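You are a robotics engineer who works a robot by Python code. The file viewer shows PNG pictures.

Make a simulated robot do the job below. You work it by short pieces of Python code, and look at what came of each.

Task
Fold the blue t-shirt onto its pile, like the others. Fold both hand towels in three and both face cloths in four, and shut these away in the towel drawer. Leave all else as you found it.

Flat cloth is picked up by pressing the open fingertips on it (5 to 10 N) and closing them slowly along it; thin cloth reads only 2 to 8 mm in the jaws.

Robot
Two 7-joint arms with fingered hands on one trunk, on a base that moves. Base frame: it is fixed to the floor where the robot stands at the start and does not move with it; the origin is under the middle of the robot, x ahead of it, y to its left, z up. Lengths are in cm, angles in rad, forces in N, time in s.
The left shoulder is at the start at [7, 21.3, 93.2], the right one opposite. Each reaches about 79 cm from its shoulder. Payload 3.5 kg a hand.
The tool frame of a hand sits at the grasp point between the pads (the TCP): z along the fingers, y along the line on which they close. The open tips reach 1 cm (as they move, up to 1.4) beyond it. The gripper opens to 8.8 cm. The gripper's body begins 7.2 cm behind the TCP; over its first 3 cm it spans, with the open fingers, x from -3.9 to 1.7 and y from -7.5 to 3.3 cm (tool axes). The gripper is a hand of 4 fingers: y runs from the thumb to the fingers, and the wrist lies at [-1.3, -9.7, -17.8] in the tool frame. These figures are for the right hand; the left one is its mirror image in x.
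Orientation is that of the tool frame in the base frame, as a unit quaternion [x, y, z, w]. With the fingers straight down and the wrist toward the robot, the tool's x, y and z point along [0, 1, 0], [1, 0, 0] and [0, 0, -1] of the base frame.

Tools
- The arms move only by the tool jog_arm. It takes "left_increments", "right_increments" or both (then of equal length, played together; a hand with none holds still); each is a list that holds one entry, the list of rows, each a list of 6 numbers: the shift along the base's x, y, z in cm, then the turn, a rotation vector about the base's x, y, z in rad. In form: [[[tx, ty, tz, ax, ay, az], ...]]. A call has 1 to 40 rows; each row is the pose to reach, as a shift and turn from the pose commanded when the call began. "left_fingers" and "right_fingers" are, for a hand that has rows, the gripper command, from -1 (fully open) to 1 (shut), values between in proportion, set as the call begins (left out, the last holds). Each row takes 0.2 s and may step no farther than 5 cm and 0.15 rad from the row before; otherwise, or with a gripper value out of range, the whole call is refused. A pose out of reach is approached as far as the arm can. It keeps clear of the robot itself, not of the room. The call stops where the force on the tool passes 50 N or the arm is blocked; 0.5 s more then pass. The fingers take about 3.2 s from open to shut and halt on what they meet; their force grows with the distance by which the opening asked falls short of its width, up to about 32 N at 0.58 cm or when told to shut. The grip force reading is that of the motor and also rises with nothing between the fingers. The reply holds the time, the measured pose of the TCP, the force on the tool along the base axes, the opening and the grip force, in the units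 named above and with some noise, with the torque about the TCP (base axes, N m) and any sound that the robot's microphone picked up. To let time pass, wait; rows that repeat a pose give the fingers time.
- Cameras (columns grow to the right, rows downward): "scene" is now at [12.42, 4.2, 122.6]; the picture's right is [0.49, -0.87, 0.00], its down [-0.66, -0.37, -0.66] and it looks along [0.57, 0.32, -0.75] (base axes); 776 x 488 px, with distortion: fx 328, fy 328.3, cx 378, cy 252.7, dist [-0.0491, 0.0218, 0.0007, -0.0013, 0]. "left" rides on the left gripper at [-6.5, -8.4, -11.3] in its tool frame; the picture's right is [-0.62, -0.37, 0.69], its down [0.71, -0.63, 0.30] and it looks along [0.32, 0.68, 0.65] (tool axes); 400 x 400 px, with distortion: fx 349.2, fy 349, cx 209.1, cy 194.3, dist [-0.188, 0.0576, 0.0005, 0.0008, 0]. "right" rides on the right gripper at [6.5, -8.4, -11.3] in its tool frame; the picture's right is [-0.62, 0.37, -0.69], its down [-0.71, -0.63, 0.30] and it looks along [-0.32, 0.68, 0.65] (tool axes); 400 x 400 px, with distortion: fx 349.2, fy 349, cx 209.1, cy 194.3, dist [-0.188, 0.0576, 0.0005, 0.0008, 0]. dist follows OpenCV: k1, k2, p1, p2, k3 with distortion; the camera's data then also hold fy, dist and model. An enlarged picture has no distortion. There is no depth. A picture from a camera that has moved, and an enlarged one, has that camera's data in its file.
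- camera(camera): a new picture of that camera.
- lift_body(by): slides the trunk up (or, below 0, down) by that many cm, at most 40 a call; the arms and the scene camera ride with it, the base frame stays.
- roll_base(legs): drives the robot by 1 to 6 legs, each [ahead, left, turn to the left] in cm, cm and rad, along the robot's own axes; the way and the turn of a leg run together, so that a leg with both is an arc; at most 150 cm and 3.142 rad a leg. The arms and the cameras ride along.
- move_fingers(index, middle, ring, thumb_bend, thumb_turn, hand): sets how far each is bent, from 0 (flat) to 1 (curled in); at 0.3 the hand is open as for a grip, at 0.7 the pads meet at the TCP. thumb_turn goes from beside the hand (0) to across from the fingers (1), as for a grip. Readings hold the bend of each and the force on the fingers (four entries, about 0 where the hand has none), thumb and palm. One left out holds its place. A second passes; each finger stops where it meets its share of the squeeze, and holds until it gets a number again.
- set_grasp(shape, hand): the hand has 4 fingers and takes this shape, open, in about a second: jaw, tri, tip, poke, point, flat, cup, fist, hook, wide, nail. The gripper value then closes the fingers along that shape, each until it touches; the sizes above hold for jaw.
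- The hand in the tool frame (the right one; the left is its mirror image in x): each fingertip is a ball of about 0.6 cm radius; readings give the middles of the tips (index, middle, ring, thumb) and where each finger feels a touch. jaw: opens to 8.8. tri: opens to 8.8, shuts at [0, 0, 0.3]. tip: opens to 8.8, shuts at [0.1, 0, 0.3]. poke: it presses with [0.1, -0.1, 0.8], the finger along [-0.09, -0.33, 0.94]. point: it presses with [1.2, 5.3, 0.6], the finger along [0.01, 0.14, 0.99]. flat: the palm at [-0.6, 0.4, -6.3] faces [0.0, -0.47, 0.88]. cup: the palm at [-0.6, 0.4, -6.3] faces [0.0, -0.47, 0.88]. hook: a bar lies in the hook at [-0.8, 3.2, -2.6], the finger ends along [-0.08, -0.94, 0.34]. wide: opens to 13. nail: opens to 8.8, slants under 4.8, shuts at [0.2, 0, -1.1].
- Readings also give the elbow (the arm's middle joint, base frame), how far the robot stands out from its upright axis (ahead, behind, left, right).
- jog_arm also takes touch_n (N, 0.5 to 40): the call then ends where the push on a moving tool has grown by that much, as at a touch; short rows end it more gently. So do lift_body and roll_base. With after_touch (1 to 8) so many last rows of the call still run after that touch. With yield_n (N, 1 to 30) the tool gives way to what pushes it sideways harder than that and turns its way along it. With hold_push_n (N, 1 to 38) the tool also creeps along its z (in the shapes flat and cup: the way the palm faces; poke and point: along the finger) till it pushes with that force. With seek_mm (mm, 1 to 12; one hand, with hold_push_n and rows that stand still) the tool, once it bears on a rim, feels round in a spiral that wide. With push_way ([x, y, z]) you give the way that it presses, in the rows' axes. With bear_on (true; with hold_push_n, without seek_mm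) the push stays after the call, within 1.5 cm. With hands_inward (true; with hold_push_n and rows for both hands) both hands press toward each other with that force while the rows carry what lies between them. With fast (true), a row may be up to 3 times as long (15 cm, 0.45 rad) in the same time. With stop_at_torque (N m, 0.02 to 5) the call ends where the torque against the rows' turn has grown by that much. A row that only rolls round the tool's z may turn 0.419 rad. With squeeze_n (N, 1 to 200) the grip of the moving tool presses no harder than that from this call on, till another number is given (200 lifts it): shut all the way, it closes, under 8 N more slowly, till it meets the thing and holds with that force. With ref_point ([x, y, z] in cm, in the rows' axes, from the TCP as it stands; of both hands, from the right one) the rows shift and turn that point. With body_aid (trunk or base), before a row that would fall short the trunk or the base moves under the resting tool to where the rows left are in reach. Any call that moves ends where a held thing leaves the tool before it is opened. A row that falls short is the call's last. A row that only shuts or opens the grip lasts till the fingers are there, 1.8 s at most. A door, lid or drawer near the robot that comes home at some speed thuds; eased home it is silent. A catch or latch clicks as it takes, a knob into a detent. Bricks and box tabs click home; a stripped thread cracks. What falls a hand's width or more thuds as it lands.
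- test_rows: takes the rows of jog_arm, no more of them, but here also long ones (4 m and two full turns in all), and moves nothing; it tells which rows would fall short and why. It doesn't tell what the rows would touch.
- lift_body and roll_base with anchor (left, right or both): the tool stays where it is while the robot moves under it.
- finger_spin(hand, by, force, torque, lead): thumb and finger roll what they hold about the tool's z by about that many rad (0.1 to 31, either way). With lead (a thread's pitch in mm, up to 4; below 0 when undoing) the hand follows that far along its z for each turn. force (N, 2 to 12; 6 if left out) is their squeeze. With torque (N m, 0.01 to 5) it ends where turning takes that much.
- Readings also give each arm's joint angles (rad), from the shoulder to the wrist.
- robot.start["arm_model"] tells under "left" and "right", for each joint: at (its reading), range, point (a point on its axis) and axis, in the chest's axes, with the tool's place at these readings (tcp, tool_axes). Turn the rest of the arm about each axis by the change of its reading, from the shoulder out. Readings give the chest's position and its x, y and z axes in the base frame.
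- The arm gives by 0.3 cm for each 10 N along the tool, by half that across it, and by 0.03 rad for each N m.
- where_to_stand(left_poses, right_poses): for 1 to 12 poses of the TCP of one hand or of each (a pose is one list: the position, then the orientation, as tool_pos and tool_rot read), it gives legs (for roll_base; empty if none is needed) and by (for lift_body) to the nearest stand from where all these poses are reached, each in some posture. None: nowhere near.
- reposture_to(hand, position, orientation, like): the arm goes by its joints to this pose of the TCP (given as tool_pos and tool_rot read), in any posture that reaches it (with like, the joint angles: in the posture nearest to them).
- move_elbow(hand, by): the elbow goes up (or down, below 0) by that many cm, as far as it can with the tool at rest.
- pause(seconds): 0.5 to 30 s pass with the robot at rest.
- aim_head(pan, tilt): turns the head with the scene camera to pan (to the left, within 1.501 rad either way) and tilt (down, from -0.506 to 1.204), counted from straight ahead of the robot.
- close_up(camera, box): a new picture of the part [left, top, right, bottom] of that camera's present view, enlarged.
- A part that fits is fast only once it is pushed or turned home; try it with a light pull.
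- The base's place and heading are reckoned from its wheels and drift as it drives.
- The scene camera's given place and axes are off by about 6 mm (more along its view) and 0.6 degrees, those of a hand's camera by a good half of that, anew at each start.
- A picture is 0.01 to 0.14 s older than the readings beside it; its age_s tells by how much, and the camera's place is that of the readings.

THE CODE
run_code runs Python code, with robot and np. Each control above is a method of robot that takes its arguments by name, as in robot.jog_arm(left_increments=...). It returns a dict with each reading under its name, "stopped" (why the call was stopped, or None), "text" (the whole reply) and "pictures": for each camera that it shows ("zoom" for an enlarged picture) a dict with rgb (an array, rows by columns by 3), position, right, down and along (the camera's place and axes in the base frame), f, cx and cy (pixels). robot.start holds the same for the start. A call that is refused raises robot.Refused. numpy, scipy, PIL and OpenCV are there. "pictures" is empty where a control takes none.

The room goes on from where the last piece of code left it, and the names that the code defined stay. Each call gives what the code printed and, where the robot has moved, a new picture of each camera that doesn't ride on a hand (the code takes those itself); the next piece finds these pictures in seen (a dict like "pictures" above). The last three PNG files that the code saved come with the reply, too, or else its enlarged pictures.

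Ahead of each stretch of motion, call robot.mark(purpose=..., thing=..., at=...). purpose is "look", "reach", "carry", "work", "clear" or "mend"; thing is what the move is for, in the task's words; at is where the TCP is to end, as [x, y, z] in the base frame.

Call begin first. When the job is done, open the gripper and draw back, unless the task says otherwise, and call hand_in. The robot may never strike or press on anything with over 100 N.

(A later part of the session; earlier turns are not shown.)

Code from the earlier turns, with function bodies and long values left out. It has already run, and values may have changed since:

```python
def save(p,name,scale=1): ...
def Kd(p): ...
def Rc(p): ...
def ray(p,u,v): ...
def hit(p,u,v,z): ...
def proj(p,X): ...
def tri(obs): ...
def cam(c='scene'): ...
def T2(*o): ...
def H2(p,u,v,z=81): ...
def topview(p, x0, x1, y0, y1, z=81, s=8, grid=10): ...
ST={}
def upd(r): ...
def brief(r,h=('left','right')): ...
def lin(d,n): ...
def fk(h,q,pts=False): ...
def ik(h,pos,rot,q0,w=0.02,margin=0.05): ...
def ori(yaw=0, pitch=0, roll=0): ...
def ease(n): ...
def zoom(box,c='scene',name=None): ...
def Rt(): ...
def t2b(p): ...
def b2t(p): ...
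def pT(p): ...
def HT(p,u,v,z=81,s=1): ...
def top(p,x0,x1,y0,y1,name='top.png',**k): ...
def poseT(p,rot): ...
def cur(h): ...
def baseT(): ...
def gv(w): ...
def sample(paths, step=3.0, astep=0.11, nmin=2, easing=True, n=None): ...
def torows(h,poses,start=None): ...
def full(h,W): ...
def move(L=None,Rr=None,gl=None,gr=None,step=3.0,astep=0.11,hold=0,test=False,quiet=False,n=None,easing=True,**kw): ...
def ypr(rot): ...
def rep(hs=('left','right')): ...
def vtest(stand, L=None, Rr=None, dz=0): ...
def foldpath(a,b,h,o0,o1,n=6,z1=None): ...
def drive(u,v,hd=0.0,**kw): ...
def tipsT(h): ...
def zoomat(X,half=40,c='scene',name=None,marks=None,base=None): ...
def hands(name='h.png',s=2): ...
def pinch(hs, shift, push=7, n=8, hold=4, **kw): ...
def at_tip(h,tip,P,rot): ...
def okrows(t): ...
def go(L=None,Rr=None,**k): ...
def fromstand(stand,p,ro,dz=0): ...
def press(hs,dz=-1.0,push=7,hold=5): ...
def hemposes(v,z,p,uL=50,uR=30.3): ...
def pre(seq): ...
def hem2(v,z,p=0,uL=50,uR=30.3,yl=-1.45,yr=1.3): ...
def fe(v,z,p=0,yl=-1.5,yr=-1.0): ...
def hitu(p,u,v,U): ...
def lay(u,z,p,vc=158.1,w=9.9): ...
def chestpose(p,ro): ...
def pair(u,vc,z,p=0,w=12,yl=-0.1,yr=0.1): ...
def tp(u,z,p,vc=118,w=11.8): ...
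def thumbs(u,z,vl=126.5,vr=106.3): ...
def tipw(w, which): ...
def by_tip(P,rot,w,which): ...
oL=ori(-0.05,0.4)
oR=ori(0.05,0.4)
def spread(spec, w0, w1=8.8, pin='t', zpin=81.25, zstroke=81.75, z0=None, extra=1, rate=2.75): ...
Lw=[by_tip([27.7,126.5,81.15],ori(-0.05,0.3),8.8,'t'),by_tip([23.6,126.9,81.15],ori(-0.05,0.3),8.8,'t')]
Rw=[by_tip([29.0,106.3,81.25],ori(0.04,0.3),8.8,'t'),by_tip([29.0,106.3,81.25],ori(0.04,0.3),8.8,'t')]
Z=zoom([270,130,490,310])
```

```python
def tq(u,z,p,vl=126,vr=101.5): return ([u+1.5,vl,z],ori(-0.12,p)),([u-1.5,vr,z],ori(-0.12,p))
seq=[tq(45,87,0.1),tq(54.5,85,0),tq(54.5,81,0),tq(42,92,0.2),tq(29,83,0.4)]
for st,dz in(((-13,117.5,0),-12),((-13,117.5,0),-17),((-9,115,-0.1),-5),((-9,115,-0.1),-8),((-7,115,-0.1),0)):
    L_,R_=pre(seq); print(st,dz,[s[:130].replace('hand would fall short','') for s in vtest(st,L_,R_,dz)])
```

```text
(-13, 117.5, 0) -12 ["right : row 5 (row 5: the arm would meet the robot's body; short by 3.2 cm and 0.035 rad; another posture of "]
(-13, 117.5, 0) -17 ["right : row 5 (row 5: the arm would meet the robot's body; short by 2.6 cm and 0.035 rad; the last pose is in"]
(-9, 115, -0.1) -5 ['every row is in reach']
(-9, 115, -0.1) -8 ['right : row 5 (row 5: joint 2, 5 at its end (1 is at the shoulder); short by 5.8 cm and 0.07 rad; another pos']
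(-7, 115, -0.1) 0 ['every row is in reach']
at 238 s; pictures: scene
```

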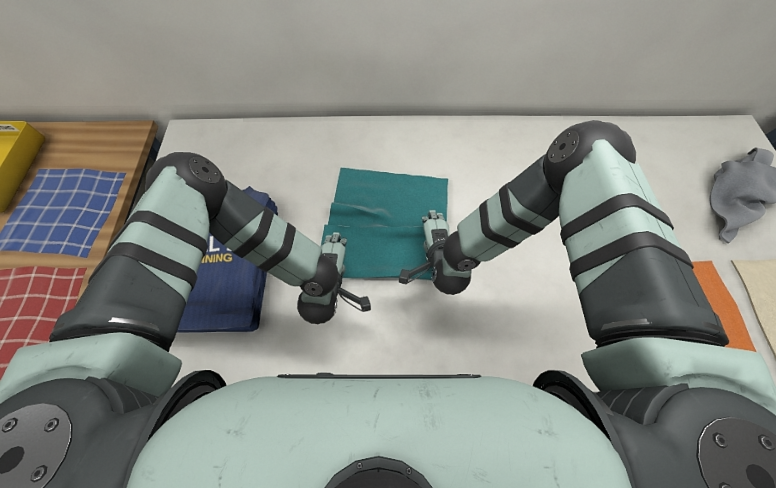

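```python
robot.mark(purpose='reach',thing='teal hand towel',at=list(t2b([55.5,126,82])))
st=(-7.3,115,-0.1)
a=fromstand(st,[54.5,126,86],ori(-0.12)); b=fromstand(st,[51.5,101.7,86],ori(-0.12))
r=go([([30,127,86],ori(-0.05,0.25)),a],[([35,106.5,86],ori(0.04,0.25)),b],gl=gv(2.2),gr=gv(2.2),step=2.5)
r=drive(*st)
HL,HR=hands('h2.png'); Z=zoom([260,150,500,340]); top(Z,15,65,93,138,s=16,z=80.6,grid=5)
```

```text
t 240.4 stopped: None baseT [-12.97 117.51   0.01] chest z 127.14
   left [ 47.4 134.9  86. ] ypr [-0.02  0.01 -0.  ] F [-0.2, -0.2, -0.2] gap 2.13 grip 0.1 ff [0.0, 0.0, 0.1, 0.0, 0.0, 0.0] q [1.71, 0.22, 0.43, 1.38, 0.27, 0.32, -0.33]
   right [ 47.  110.5  85.9] ypr [-0.02  0.    0.  ] F [0.1, -0.1, 0.1] gap 2.1 grip 0.0 ff [0.0, 0.0, 0.1, 0.0, 0.1, 0.0] q [1.6, 0.07, 0.71, 1.26, 0.58, 0.37, -0.27]
t 242.1 stopped: None baseT [ -6.87 114.96  -0.1 ] chest z 127.14
   left [ 54.6 126.   86. ] ypr [-0.12 -0.   -0.  ] F [0.1, 0.1, 0.1] gap 2.13 grip 0.0 ff [0.0, 0.0, 0.0, 0.0, 0.0, 0.1] q [1.71, 0.22, 0.44, 1.38, 0.28, 0.3, -0.33]
   right [ 51.7 101.7  85.9] ypr [-0.12 -0.    0.  ] F [-0.1, -0.5, -0.1] gap 2.1 grip 0.1 ff [0.0, 0.0, 0.0, 0.0, 0.0, 0.0] q [1.6, 0.07, 0.71, 1.26, 0.57, 0.37, -0.27]
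at 242 s; pictures: scene, h2.png, top.png
```

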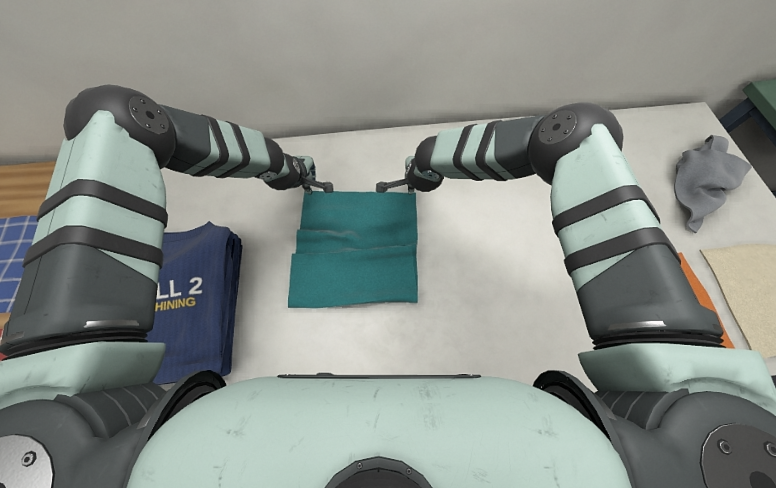

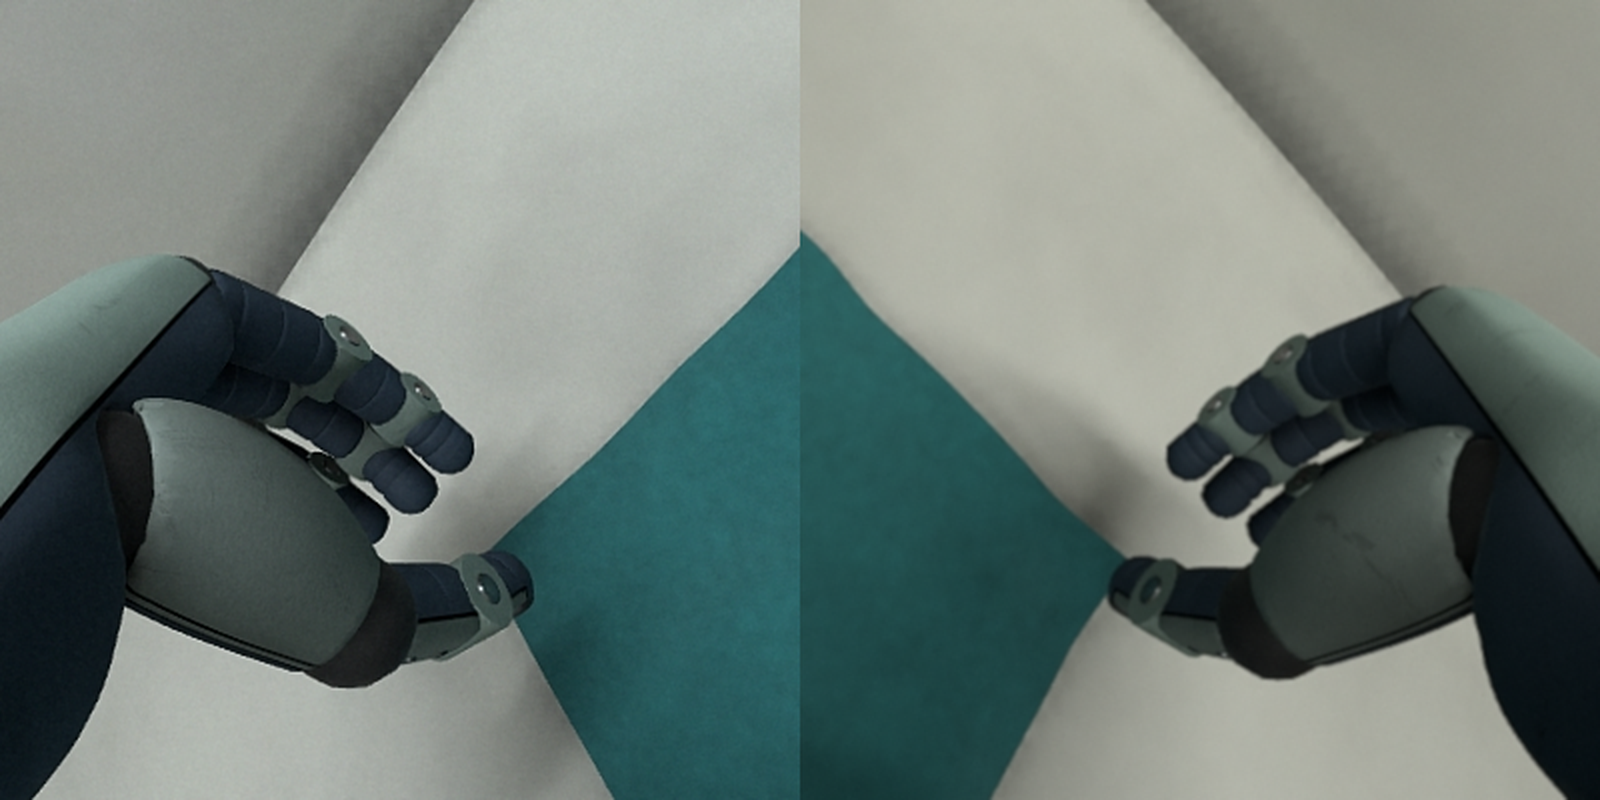

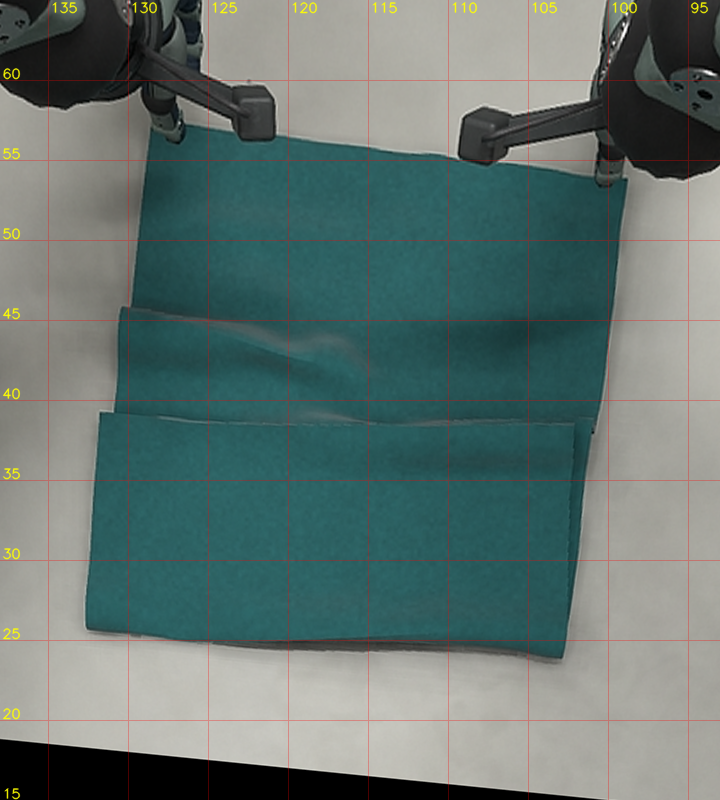

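```python
print('L far',HT(HL,500,543,80.4,2),HT(HL,600,452,80.4,2),HT(HL,798,247,80.4,2),'side',HT(HL,520,630,80.4,2),HT(HL,613,798,80.4,2))
print('R far',HT(HR,1120-800,550,80.4,2),HT(HR,1000-800,435,80.4,2),HT(HR,2,230,80.4,2),'side',HT(HR,1100-800,605,80.4,2),HT(HR,992-800,798,80.4,2))
Z2=zoom([370,215,440,290],name='z.png')
```

```text
L far [ 56.9 127.8  80.4] [ 56.2 123.7  80.4] [ 55.4 116.   80.4] side [ 54.5 129.   80.4] [ 49.3 129.6  80.4]
R far [52.9 99.9 80.4] [ 53.5 104.8  80.4] [ 54.4 112.1  80.4] side [51.1 99.8 80.4] [ 45.4 100.4  80.4]
at 242 s; pictures: z.png
```

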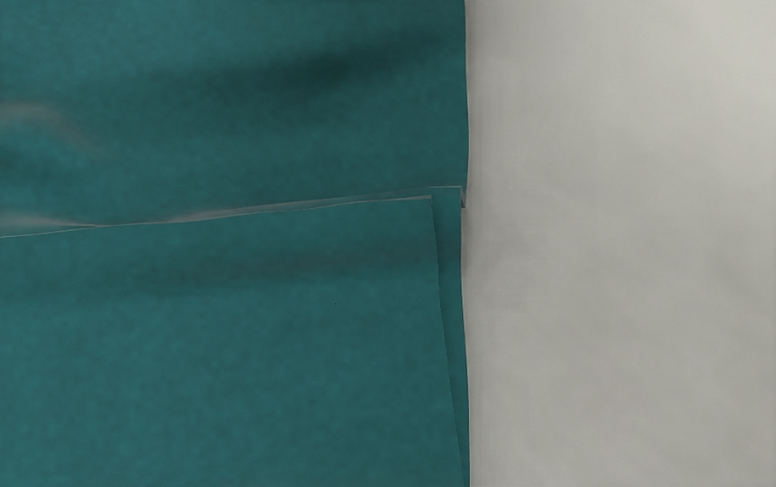

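```python
r=go([([55.05,126.1,82.1],ori(-0.13))],[([51.65,102.4,82.0],ori(-0.13))],step=1.8)
r=press(('left','right'),-0.7,push=6)
HL,HR=hands('h1.png')
robot.mark(purpose='work',thing='teal hand towel',at=list(t2b([29,129,83])))
r=pinch(('left','right'),dict(left=(0,0),right=(0,0)),n=4,hold=4,push=6,squeeze_n=15)
print(ST['left_fingertips'],ST['right_fingertips'])
HL,HR=hands('h2.png')
```

```text
t 243.1 stopped: None baseT [ -6.89 114.98  -0.1 ] chest z 127.16
   left [ 55.  126.2  82.2] ypr [-0.13 -0.   -0.  ] F [-0.1, -0.1, -0.2] gap 2.13 grip 0.0 ff [0.1, 0.0, 0.0, 0.0, 0.0, 0.0] q [1.59, 0.19, 0.42, 1.23, 0.22, 0.29, -0.35]
   right [ 51.6 102.5  82. ] ypr [-0.12 -0.    0.  ] F [0.2, 0.1, 0.1] gap 2.1 grip 0.0 ff [0.0, 0.0, 0.0, 0.0, 0.0, 0.0] q [1.49, 0.02, 0.68, 1.13, 0.52, 0.36, -0.29]
t 244.8 stopped: None baseT [ -6.89 114.98  -0.1 ] chest z 127.15
   left [ 55.  126.1  81.4] ypr [-0.13  0.   -0.  ] F [-1.1, 0.4, 6.7] gap 2.18 grip 0.0 ff [0.0, 0.1, 0.0, 0.1, 0.1, 0.0] q [1.55, 0.18, 0.41, 1.19, 0.21, 0.28, -0.35]
   right [ 51.6 102.5  81.2] ypr [-0.12  0.    0.  ] F [-0.5, 0.2, 5.7] gap 2.19 grip 0.1 ff [0.0, 0.0, 0.0, 0.0, 0.1, 0.0] q [1.46, 0.0, 0.67, 1.08, 0.5, 0.35, -0.3]
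  >> left_mean force: [-0.51, 0.68, 6.98]
  >> right_mean force: [-0.65, -0.21, 6.62]
t 248.0 stopped: None baseT [ -6.89 114.98  -0.1 ] chest z 127.16
   left [ 55.  126.1  81.3] ypr [-0.13  0.   -0.  ] F [-0.3, -1.1, 5.4] gap 0.0 grip 15.3 ff [0.0, 0.0, 0.0, 0.1, 0.1, 0.1] q [1.55, 0.18, 0.41, 1.19, 0.21, 0.28, -0.35]
   right [ 51.7 102.5  81.3] ypr [-0.12  0.01  0.  ] F [-0.6, 0.2, 7.0] gap 0.0 grip 15.2 ff [0.0, 0.0, 0.0, 0.1, 0.0, 0.0] q [1.46, 0.0, 0.67, 1.08, 0.5, 0.35, -0.3]
  >> left_mean force: [-0.61, -0.9, 5.29]
  >> right_mean force: [0.01, 0.42, 6.45]
[[-0.5, -0.02, 0.35], [0.67, -0.01, 0.25], [2.3, -0.06, -0.08], [0.04, 0.06, 0.26]] [[0.59, 0.3, 0.39], [-1.1, 0.28, 0.45], [-2.32, 0.0, 0.04], [0.02, -1.1, 0.29]]
at 248 s; pictures: scene, h1.png, h2.png
```

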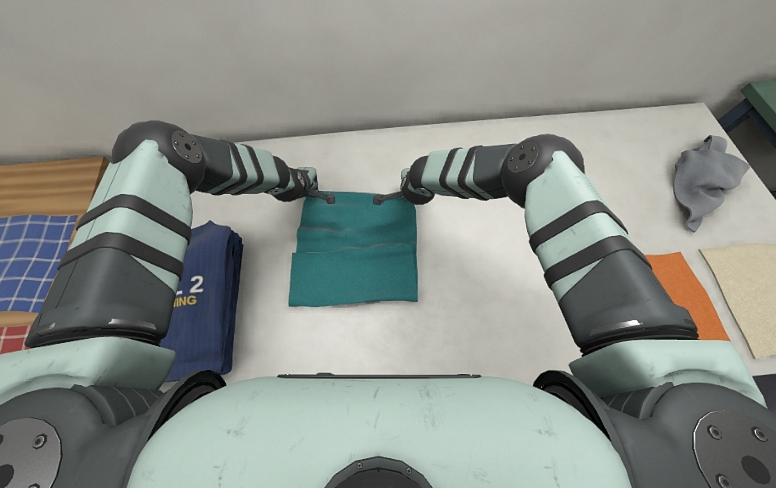

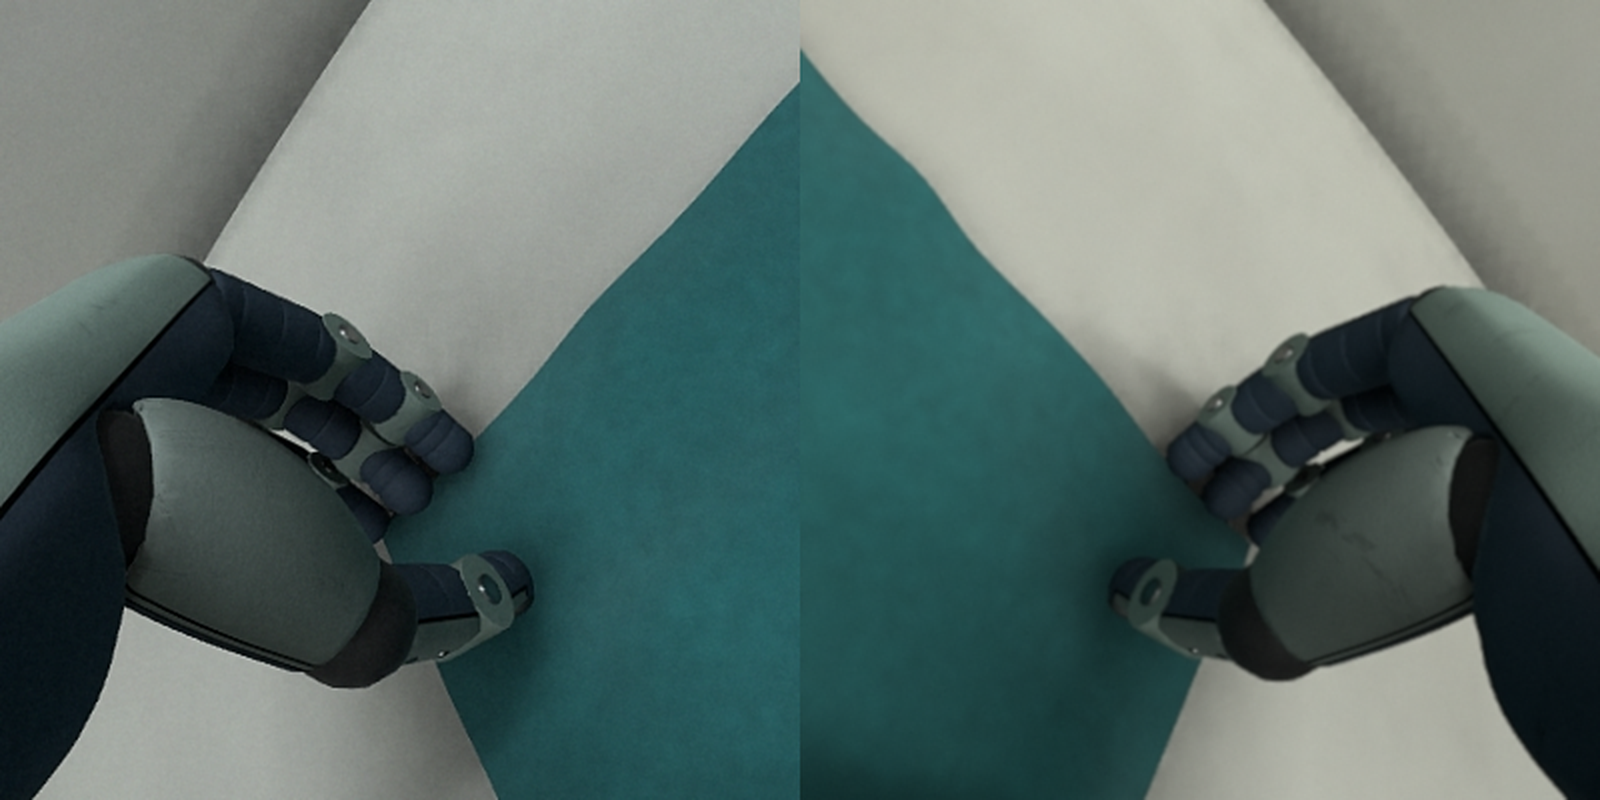

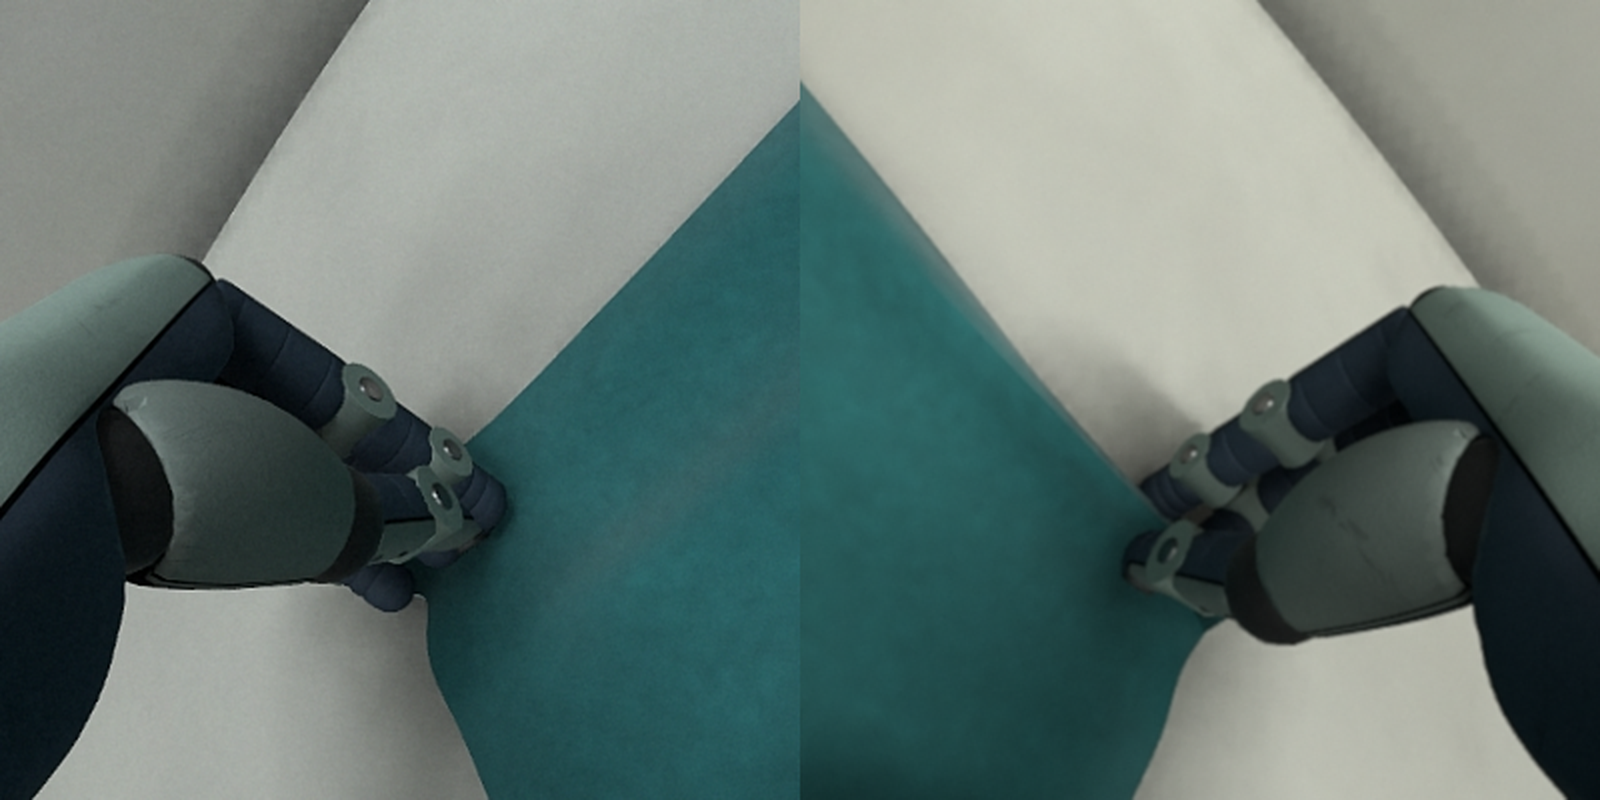

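```python
robot.mark(purpose='mend',thing='teal hand towel',at=list(t2b([56,126,81.3])))
r=go([([55.3,126.1,83.0],ori(-0.13,-0.03))],None,n=2)
r=go([([55.9,126.0,83.0],ori(-0.13,-0.07))],None,gl=gv(2.5),n=4,hold=1)
HL,HR=hands('h1.png'); print(tipsT('left'))
```

```text
t 249.6 stopped: None baseT [ -6.89 114.98  -0.1 ] chest z 127.15
   left [ 55.3 126.2  82.7] ypr [-0.13 -0.03  0.  ] F [-0.2, 0.1, -0.2] gap 0.0 grip 2.6 ff [0.0, 0.0, 0.0, 0.1, 0.0, 0.0] q [1.6, 0.18, 0.42, 1.21, 0.24, 0.23, -0.35]
t 251.0 stopped: None baseT [ -6.89 114.98  -0.1 ] chest z 127.15
   left [ 55.9 126.   83. ] ypr [-0.13 -0.07 -0.  ] F [-0.2, -0.1, 0.0] gap 2.58 grip 0.0 ff [0.0, 0.0, 0.0, 0.0, 0.0, 0.1] q [1.59, 0.16, 0.42, 1.14, 0.26, 0.14, -0.35]
[[ 57.56 125.23  82.49]
 [ 57.68 126.67  82.54]
 [ 58.01 127.98  82.83]
 [ 53.97 126.23  82.91]]
at 251 s; pictures: scene, h1.png
```

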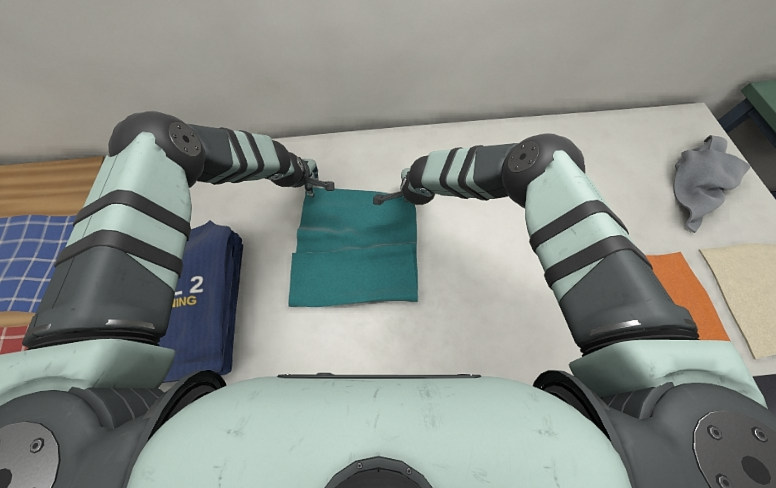

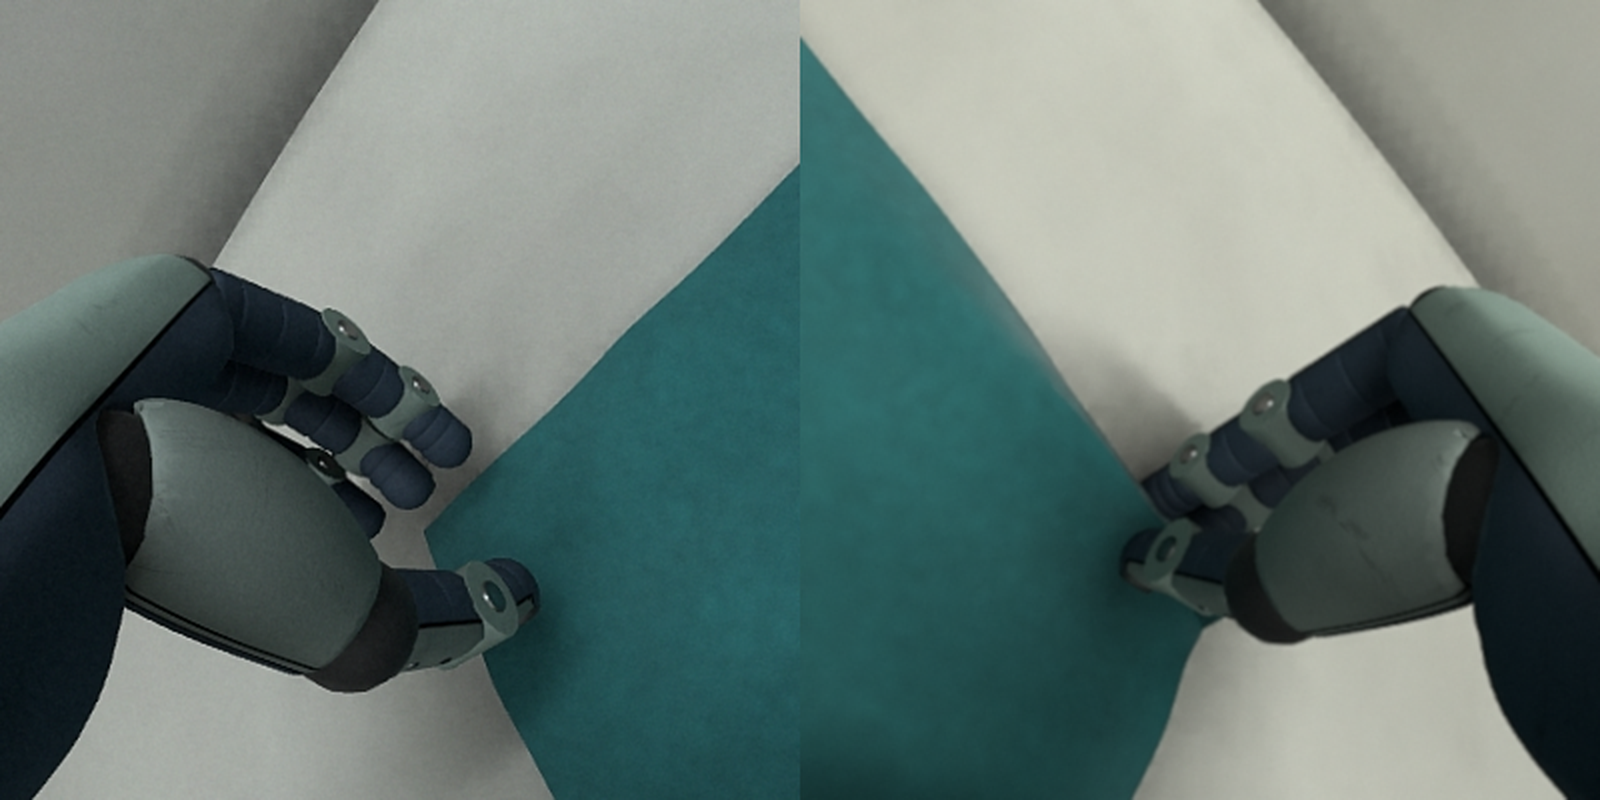

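```python
c=HT(HL,425,530,80.4,2); e=HT(HL,580,382,80.4,2); print(c,e)
d=(e-c)[:2]; d/=np.linalg.norm(d); nrm=np.array([-d[1],d[0]]); 
if nrm[0]<0: nrm=-nrm
yaw=np.arctan2(nrm[1],nrm[0]); P=c[:2]+2.3*d+(0.75-1.87)*nrm; print(yaw,P)
r=go([([P[0],P[1],81.9],ori(yaw,-0.07))],None,n=2)
r=press(('left',),-0.6,push=7,hold=4)
HL,HR=hands('h1.png')
r=pinch(('left',),dict(left=(0,0)),n=4,hold=4,push=7,squeeze_n=15)
print(ST['left_fingertips'],ST['right_fingertips'])
HL,HR=hands('h2.png')
```

```text
[ 58.1 128.   80.4] [ 57.  122.2  80.4]
-0.187429112443674 [ 56.57 125.95]
t 251.9 stopped: None baseT [ -6.89 114.98  -0.1 ] chest z 127.15
   left [ 56.6 125.9  82. ] ypr [-0.19 -0.08  0.01] F [0.0, -0.3, 0.4] gap 2.58 grip 0.1 ff [0.0, 0.0, 0.0, 0.1, 0.1, 0.0] q [1.54, 0.14, 0.4, 1.04, 0.21, 0.07, -0.4]
t 253.4 stopped: None baseT [ -6.89 114.98  -0.1 ] chest z 127.17
   left [ 56.7 125.9  81.2] ypr [-0.19 -0.07  0.  ] F [-1.0, 0.1, 7.8] gap 2.5 grip 0.1 ff [5.6, 0.4, 0.0, 0.1, 0.0, 0.1] q [1.51, 0.14, 0.4, 1.01, 0.2, 0.07, -0.4]
  >> left_mean force: [-0.47, 0.04, 8.84]
  >> left_touch: [[-0.83, 1.84, 1.06], [0.52, 1.63, 1.01], -, -]
  >> right_mean force: [0.18, 0.03, 6.21]
t 256.5 stopped: None baseT [ -6.89 114.98  -0.1 ] chest z 127.17
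   left [ 56.7 125.8  81.2] ypr [-0.18 -0.08  0.  ] F [-1.1, -1.2, 7.0] gap 0.0 grip 15.1 ff [0.1, 0.0, 0.0, 0.0, 0.0, 0.0] q [1.51, 0.13, 0.4, 1.0, 0.2, 0.06, -0.4]
  >> left_mean force: [-1.01, -1.08, 6.81]
  >> right_mean force: [0.05, 0.2, 6.28]
[[-0.32, 0.15, 0.27], [0.77, 0.21, 0.39], [2.28, -0.15, -0.02], [0.2, -1.1, 0.27]] [[0.59, 0.3, 0.39], [-0.75, 0.14, 0.37], [-2.32, 0.0, 0.04], [0.13, -1.11, 0.38]]
at 257 s; pictures: scene, h1.png, h2.png
```

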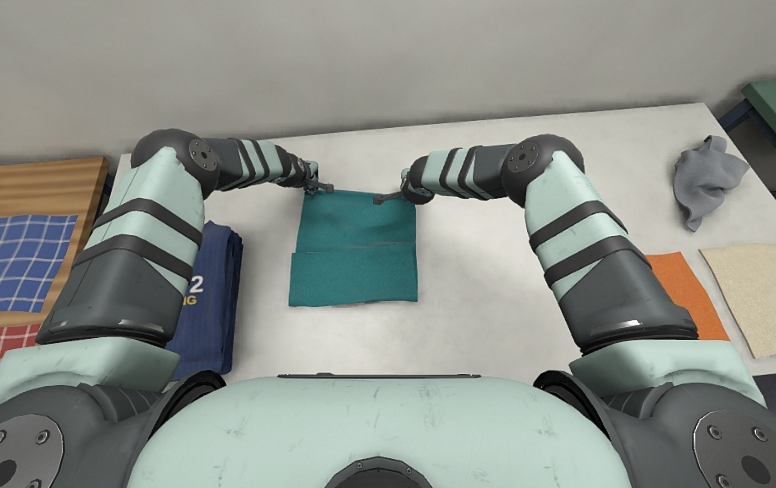

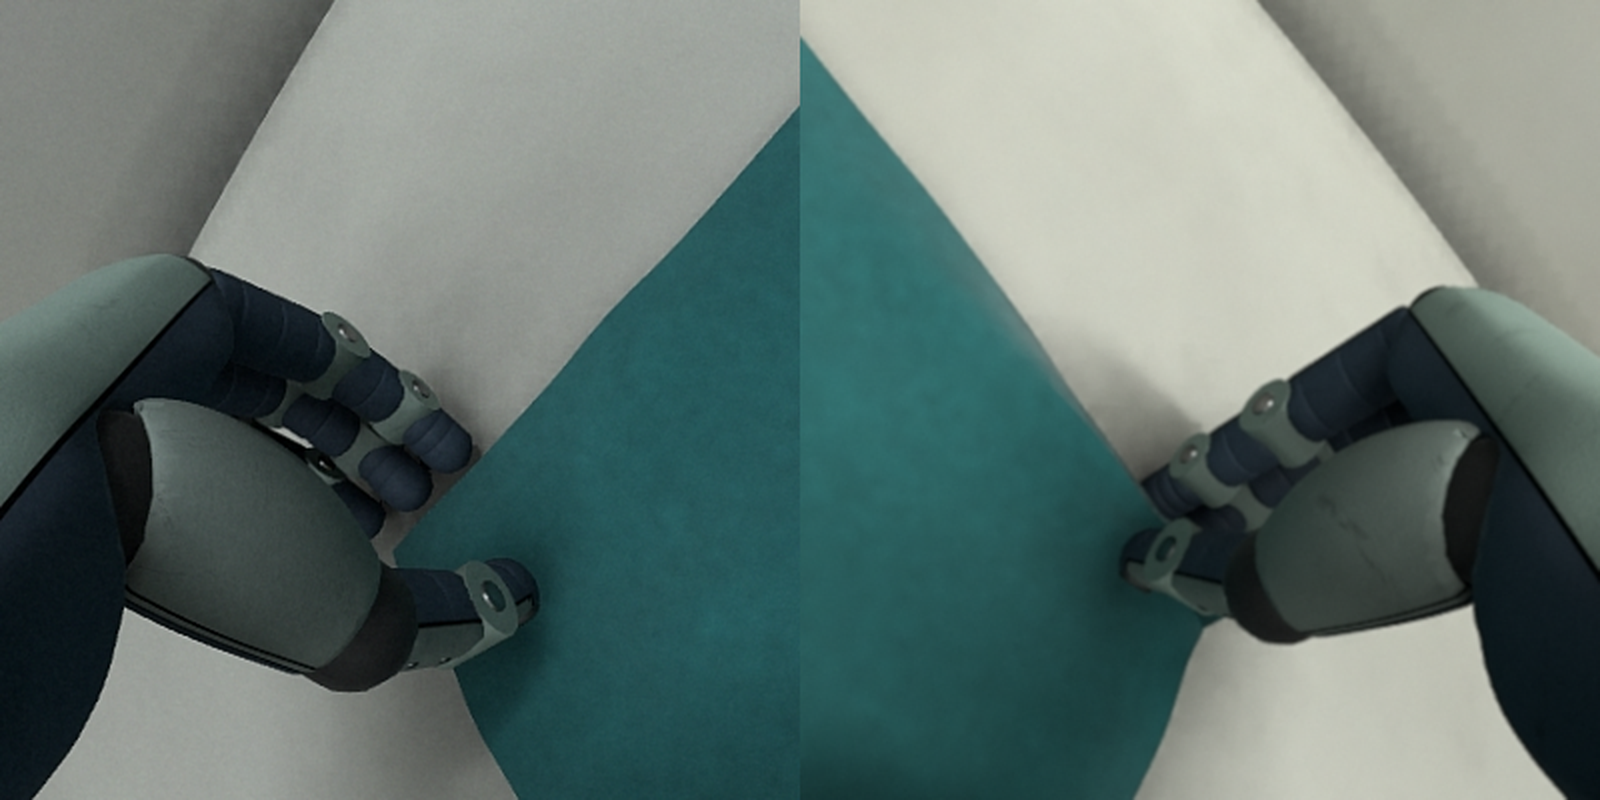

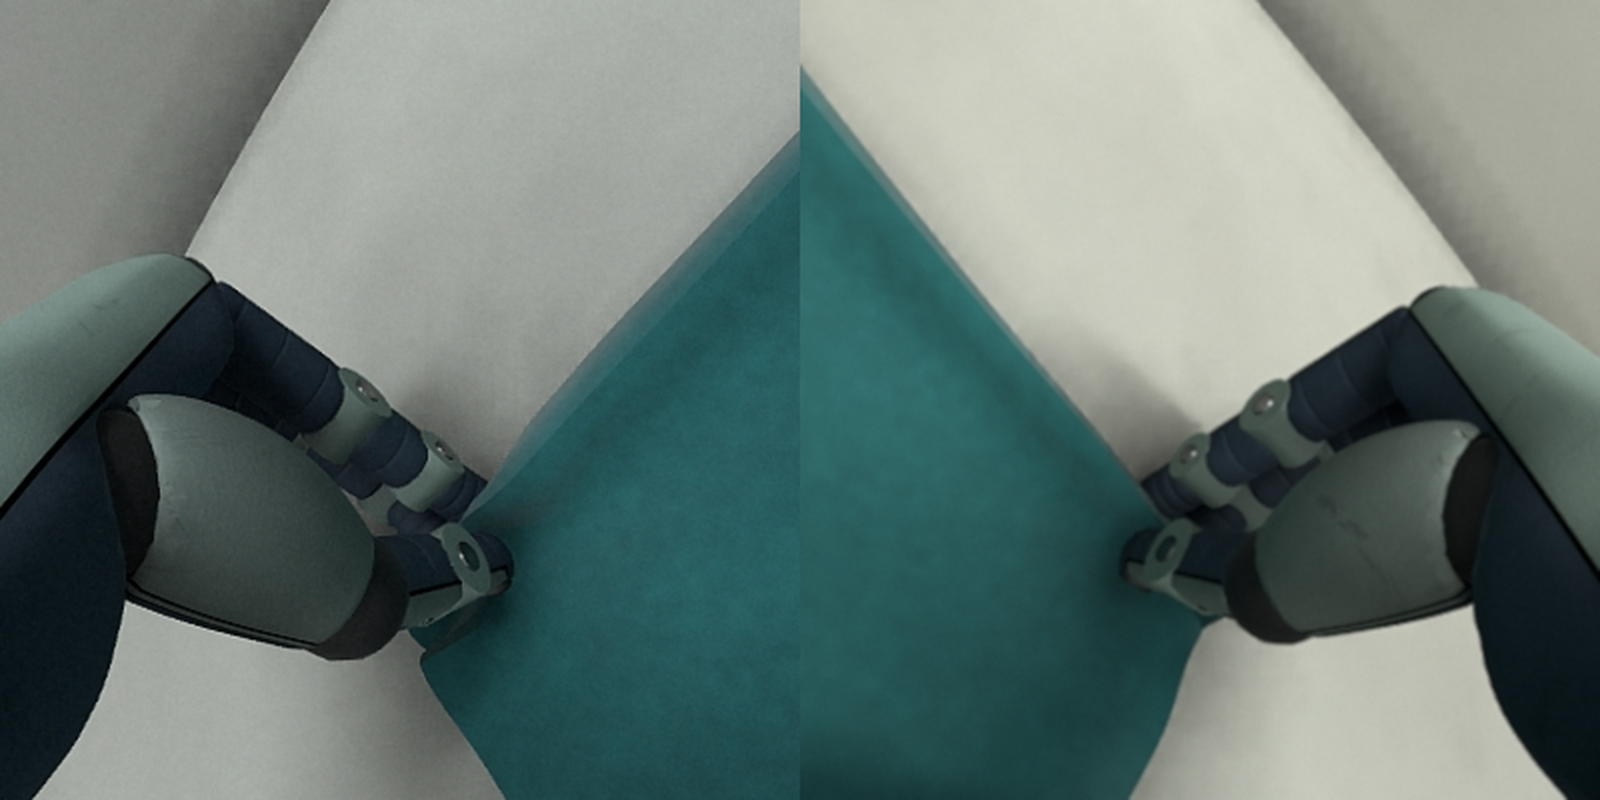

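```python
robot.mark(purpose='work',thing='teal hand towel',at=list(t2b([28.5,129.5,83])))
r=go([([56.9,125.9,83],ori(-0.16,-0.03)),([58,125.9,84.5],ori(-0.12,0.05))],[([52.5,102.4,83],ori(-0.12,0.02)),([56.3,102.4,84.5],ori(-0.1,0.05))],step=1.4)
HL,HR=hands('h2.png'); Z=zoom([260,150,500,340]); top(Z,15,65,93,138,s=16,z=80.6,grid=5)
```

```text
t 258.9 stopped: None baseT [ -6.89 114.98  -0.1 ] chest z 127.15
   left [ 58. 126.  84.] ypr [-0.13  0.05  0.  ] F [-0.4, -0.5, 0.0] gap 0.0 grip 15.7 ff [0.0, 0.0, 0.1, 0.1, 0.0, 0.1] q [1.6, 0.17, 0.41, 1.16, 0.21, 0.25, -0.35]
   right [ 56.2 102.3  84.1] ypr [-0.1   0.05 -0.01] F [-0.2, 0.7, 0.1] gap 0.0 grip 15.0 ff [0.0, 0.0, 0.1, 0.0, 0.0, 0.0] q [1.48, -0.04, 0.66, 0.93, 0.49, 0.25, -0.35]
at 259 s; pictures: scene, h2.png, top.png
```

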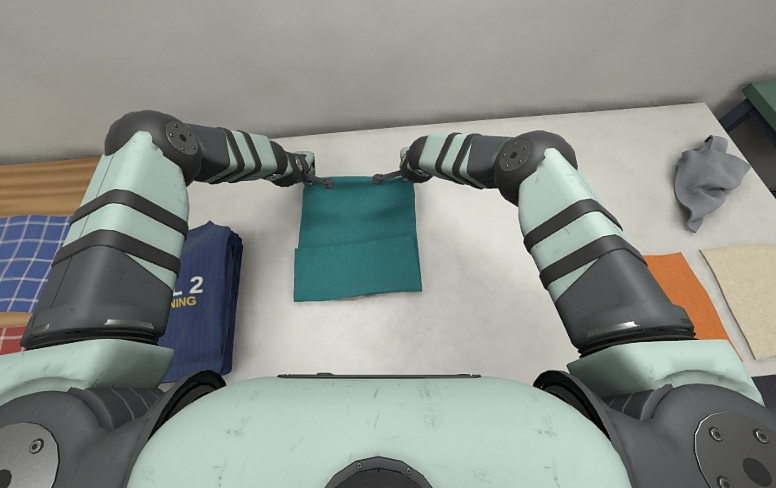

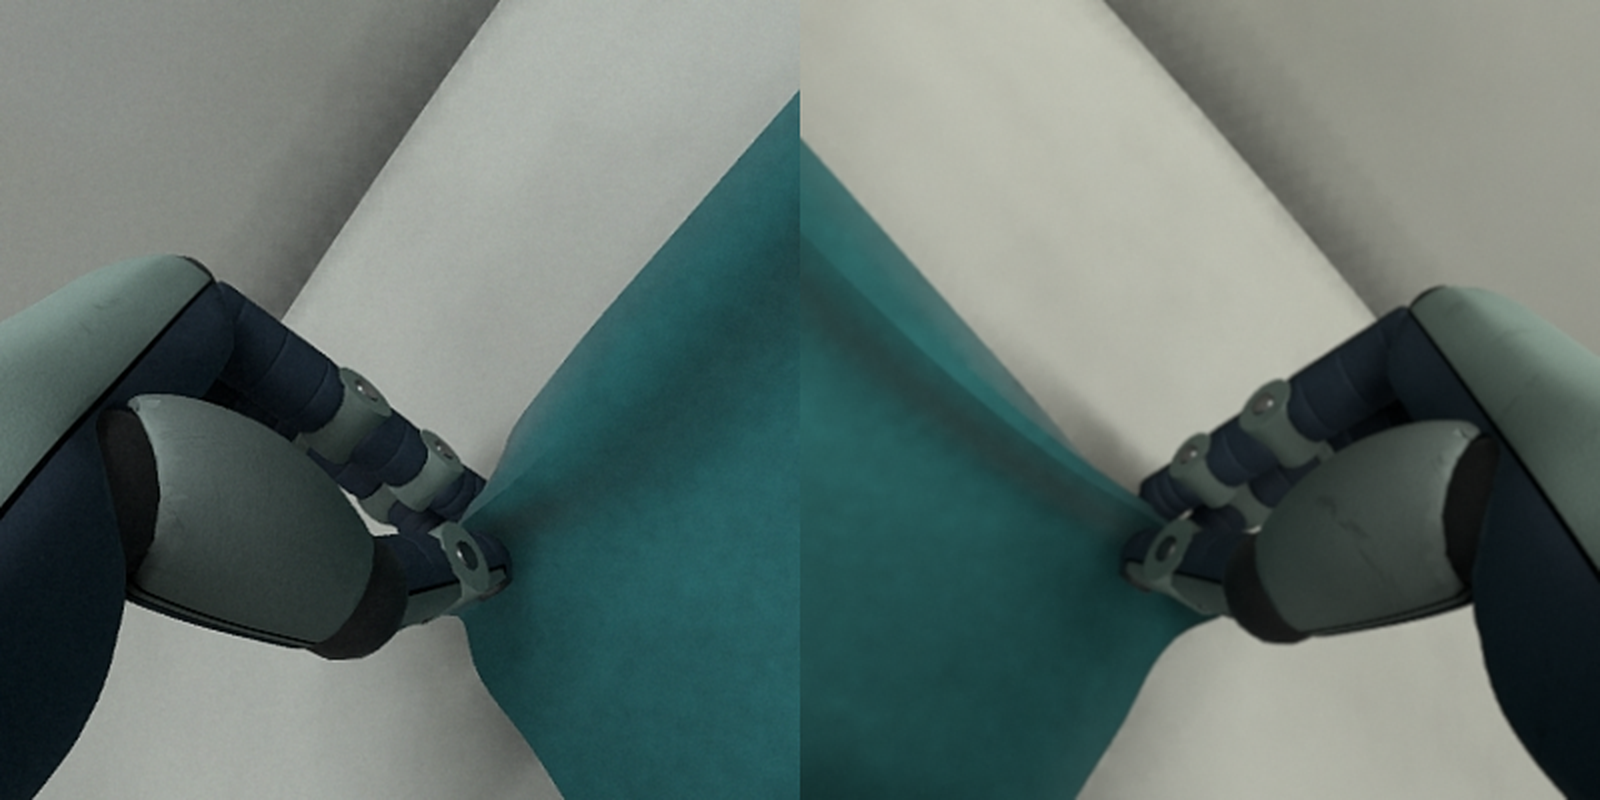

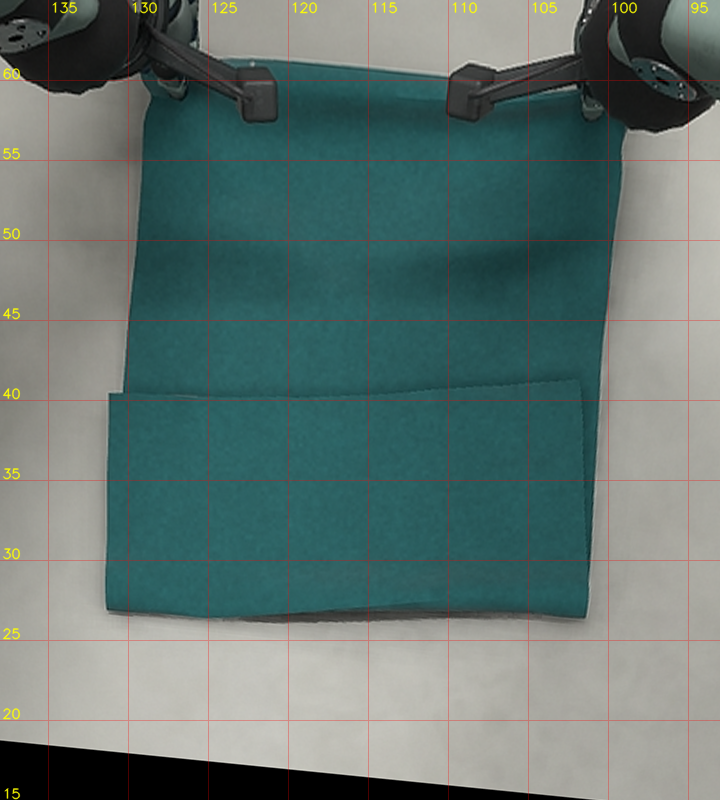

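```python
def tq(u,z,p,dv,sk=0.3): return ([u+sk,125.9+dv,z],ori(-0.08,p)),([u-sk,102.4+dv,z],ori(-0.05,p))
L_,R_=pre([tq(53,89.5,0.1,0.4,0.7),tq(44,93,0.2,1.1,0.5),tq(35.5,89.5,0.3,1.9),tq(31.3,85.3,0.35,2.2),tq(30.2,83.2,0.35,2.3,0.2)])
r=go(L_,R_,step=2.0)
HL,HR=hands('h2.png'); Z=zoom([260,150,500,340]); top(Z,15,55,93,138,s=18,z=81,grid=5)
```

```text
t 265.3 stopped: None baseT [ -6.89 114.98  -0.1 ] chest z 127.12
   left [ 30.4 128.2  83.2] ypr [-0.07  0.35 -0.  ] F [-0.1, -0.3, -0.1] gap 0.0 grip 15.0 ff [0.1, 0.0, 0.0, 0.0, 0.0, 0.0] q [1.35, 0.31, 0.5, 2.11, 0.67, 1.69, 0.11]
   right [ 30.  104.7  83.3] ypr [-0.05  0.35  0.  ] F [0.3, -0.1, 0.5] gap 0.0 grip 14.6 ff [0.1, 0.0, 0.0, 0.1, 0.0, 0.0] q [1.2, 0.27, 0.87, 1.98, 0.77, 1.63, -0.16]
at 266 s; pictures: scene, h2.png, top.png
```

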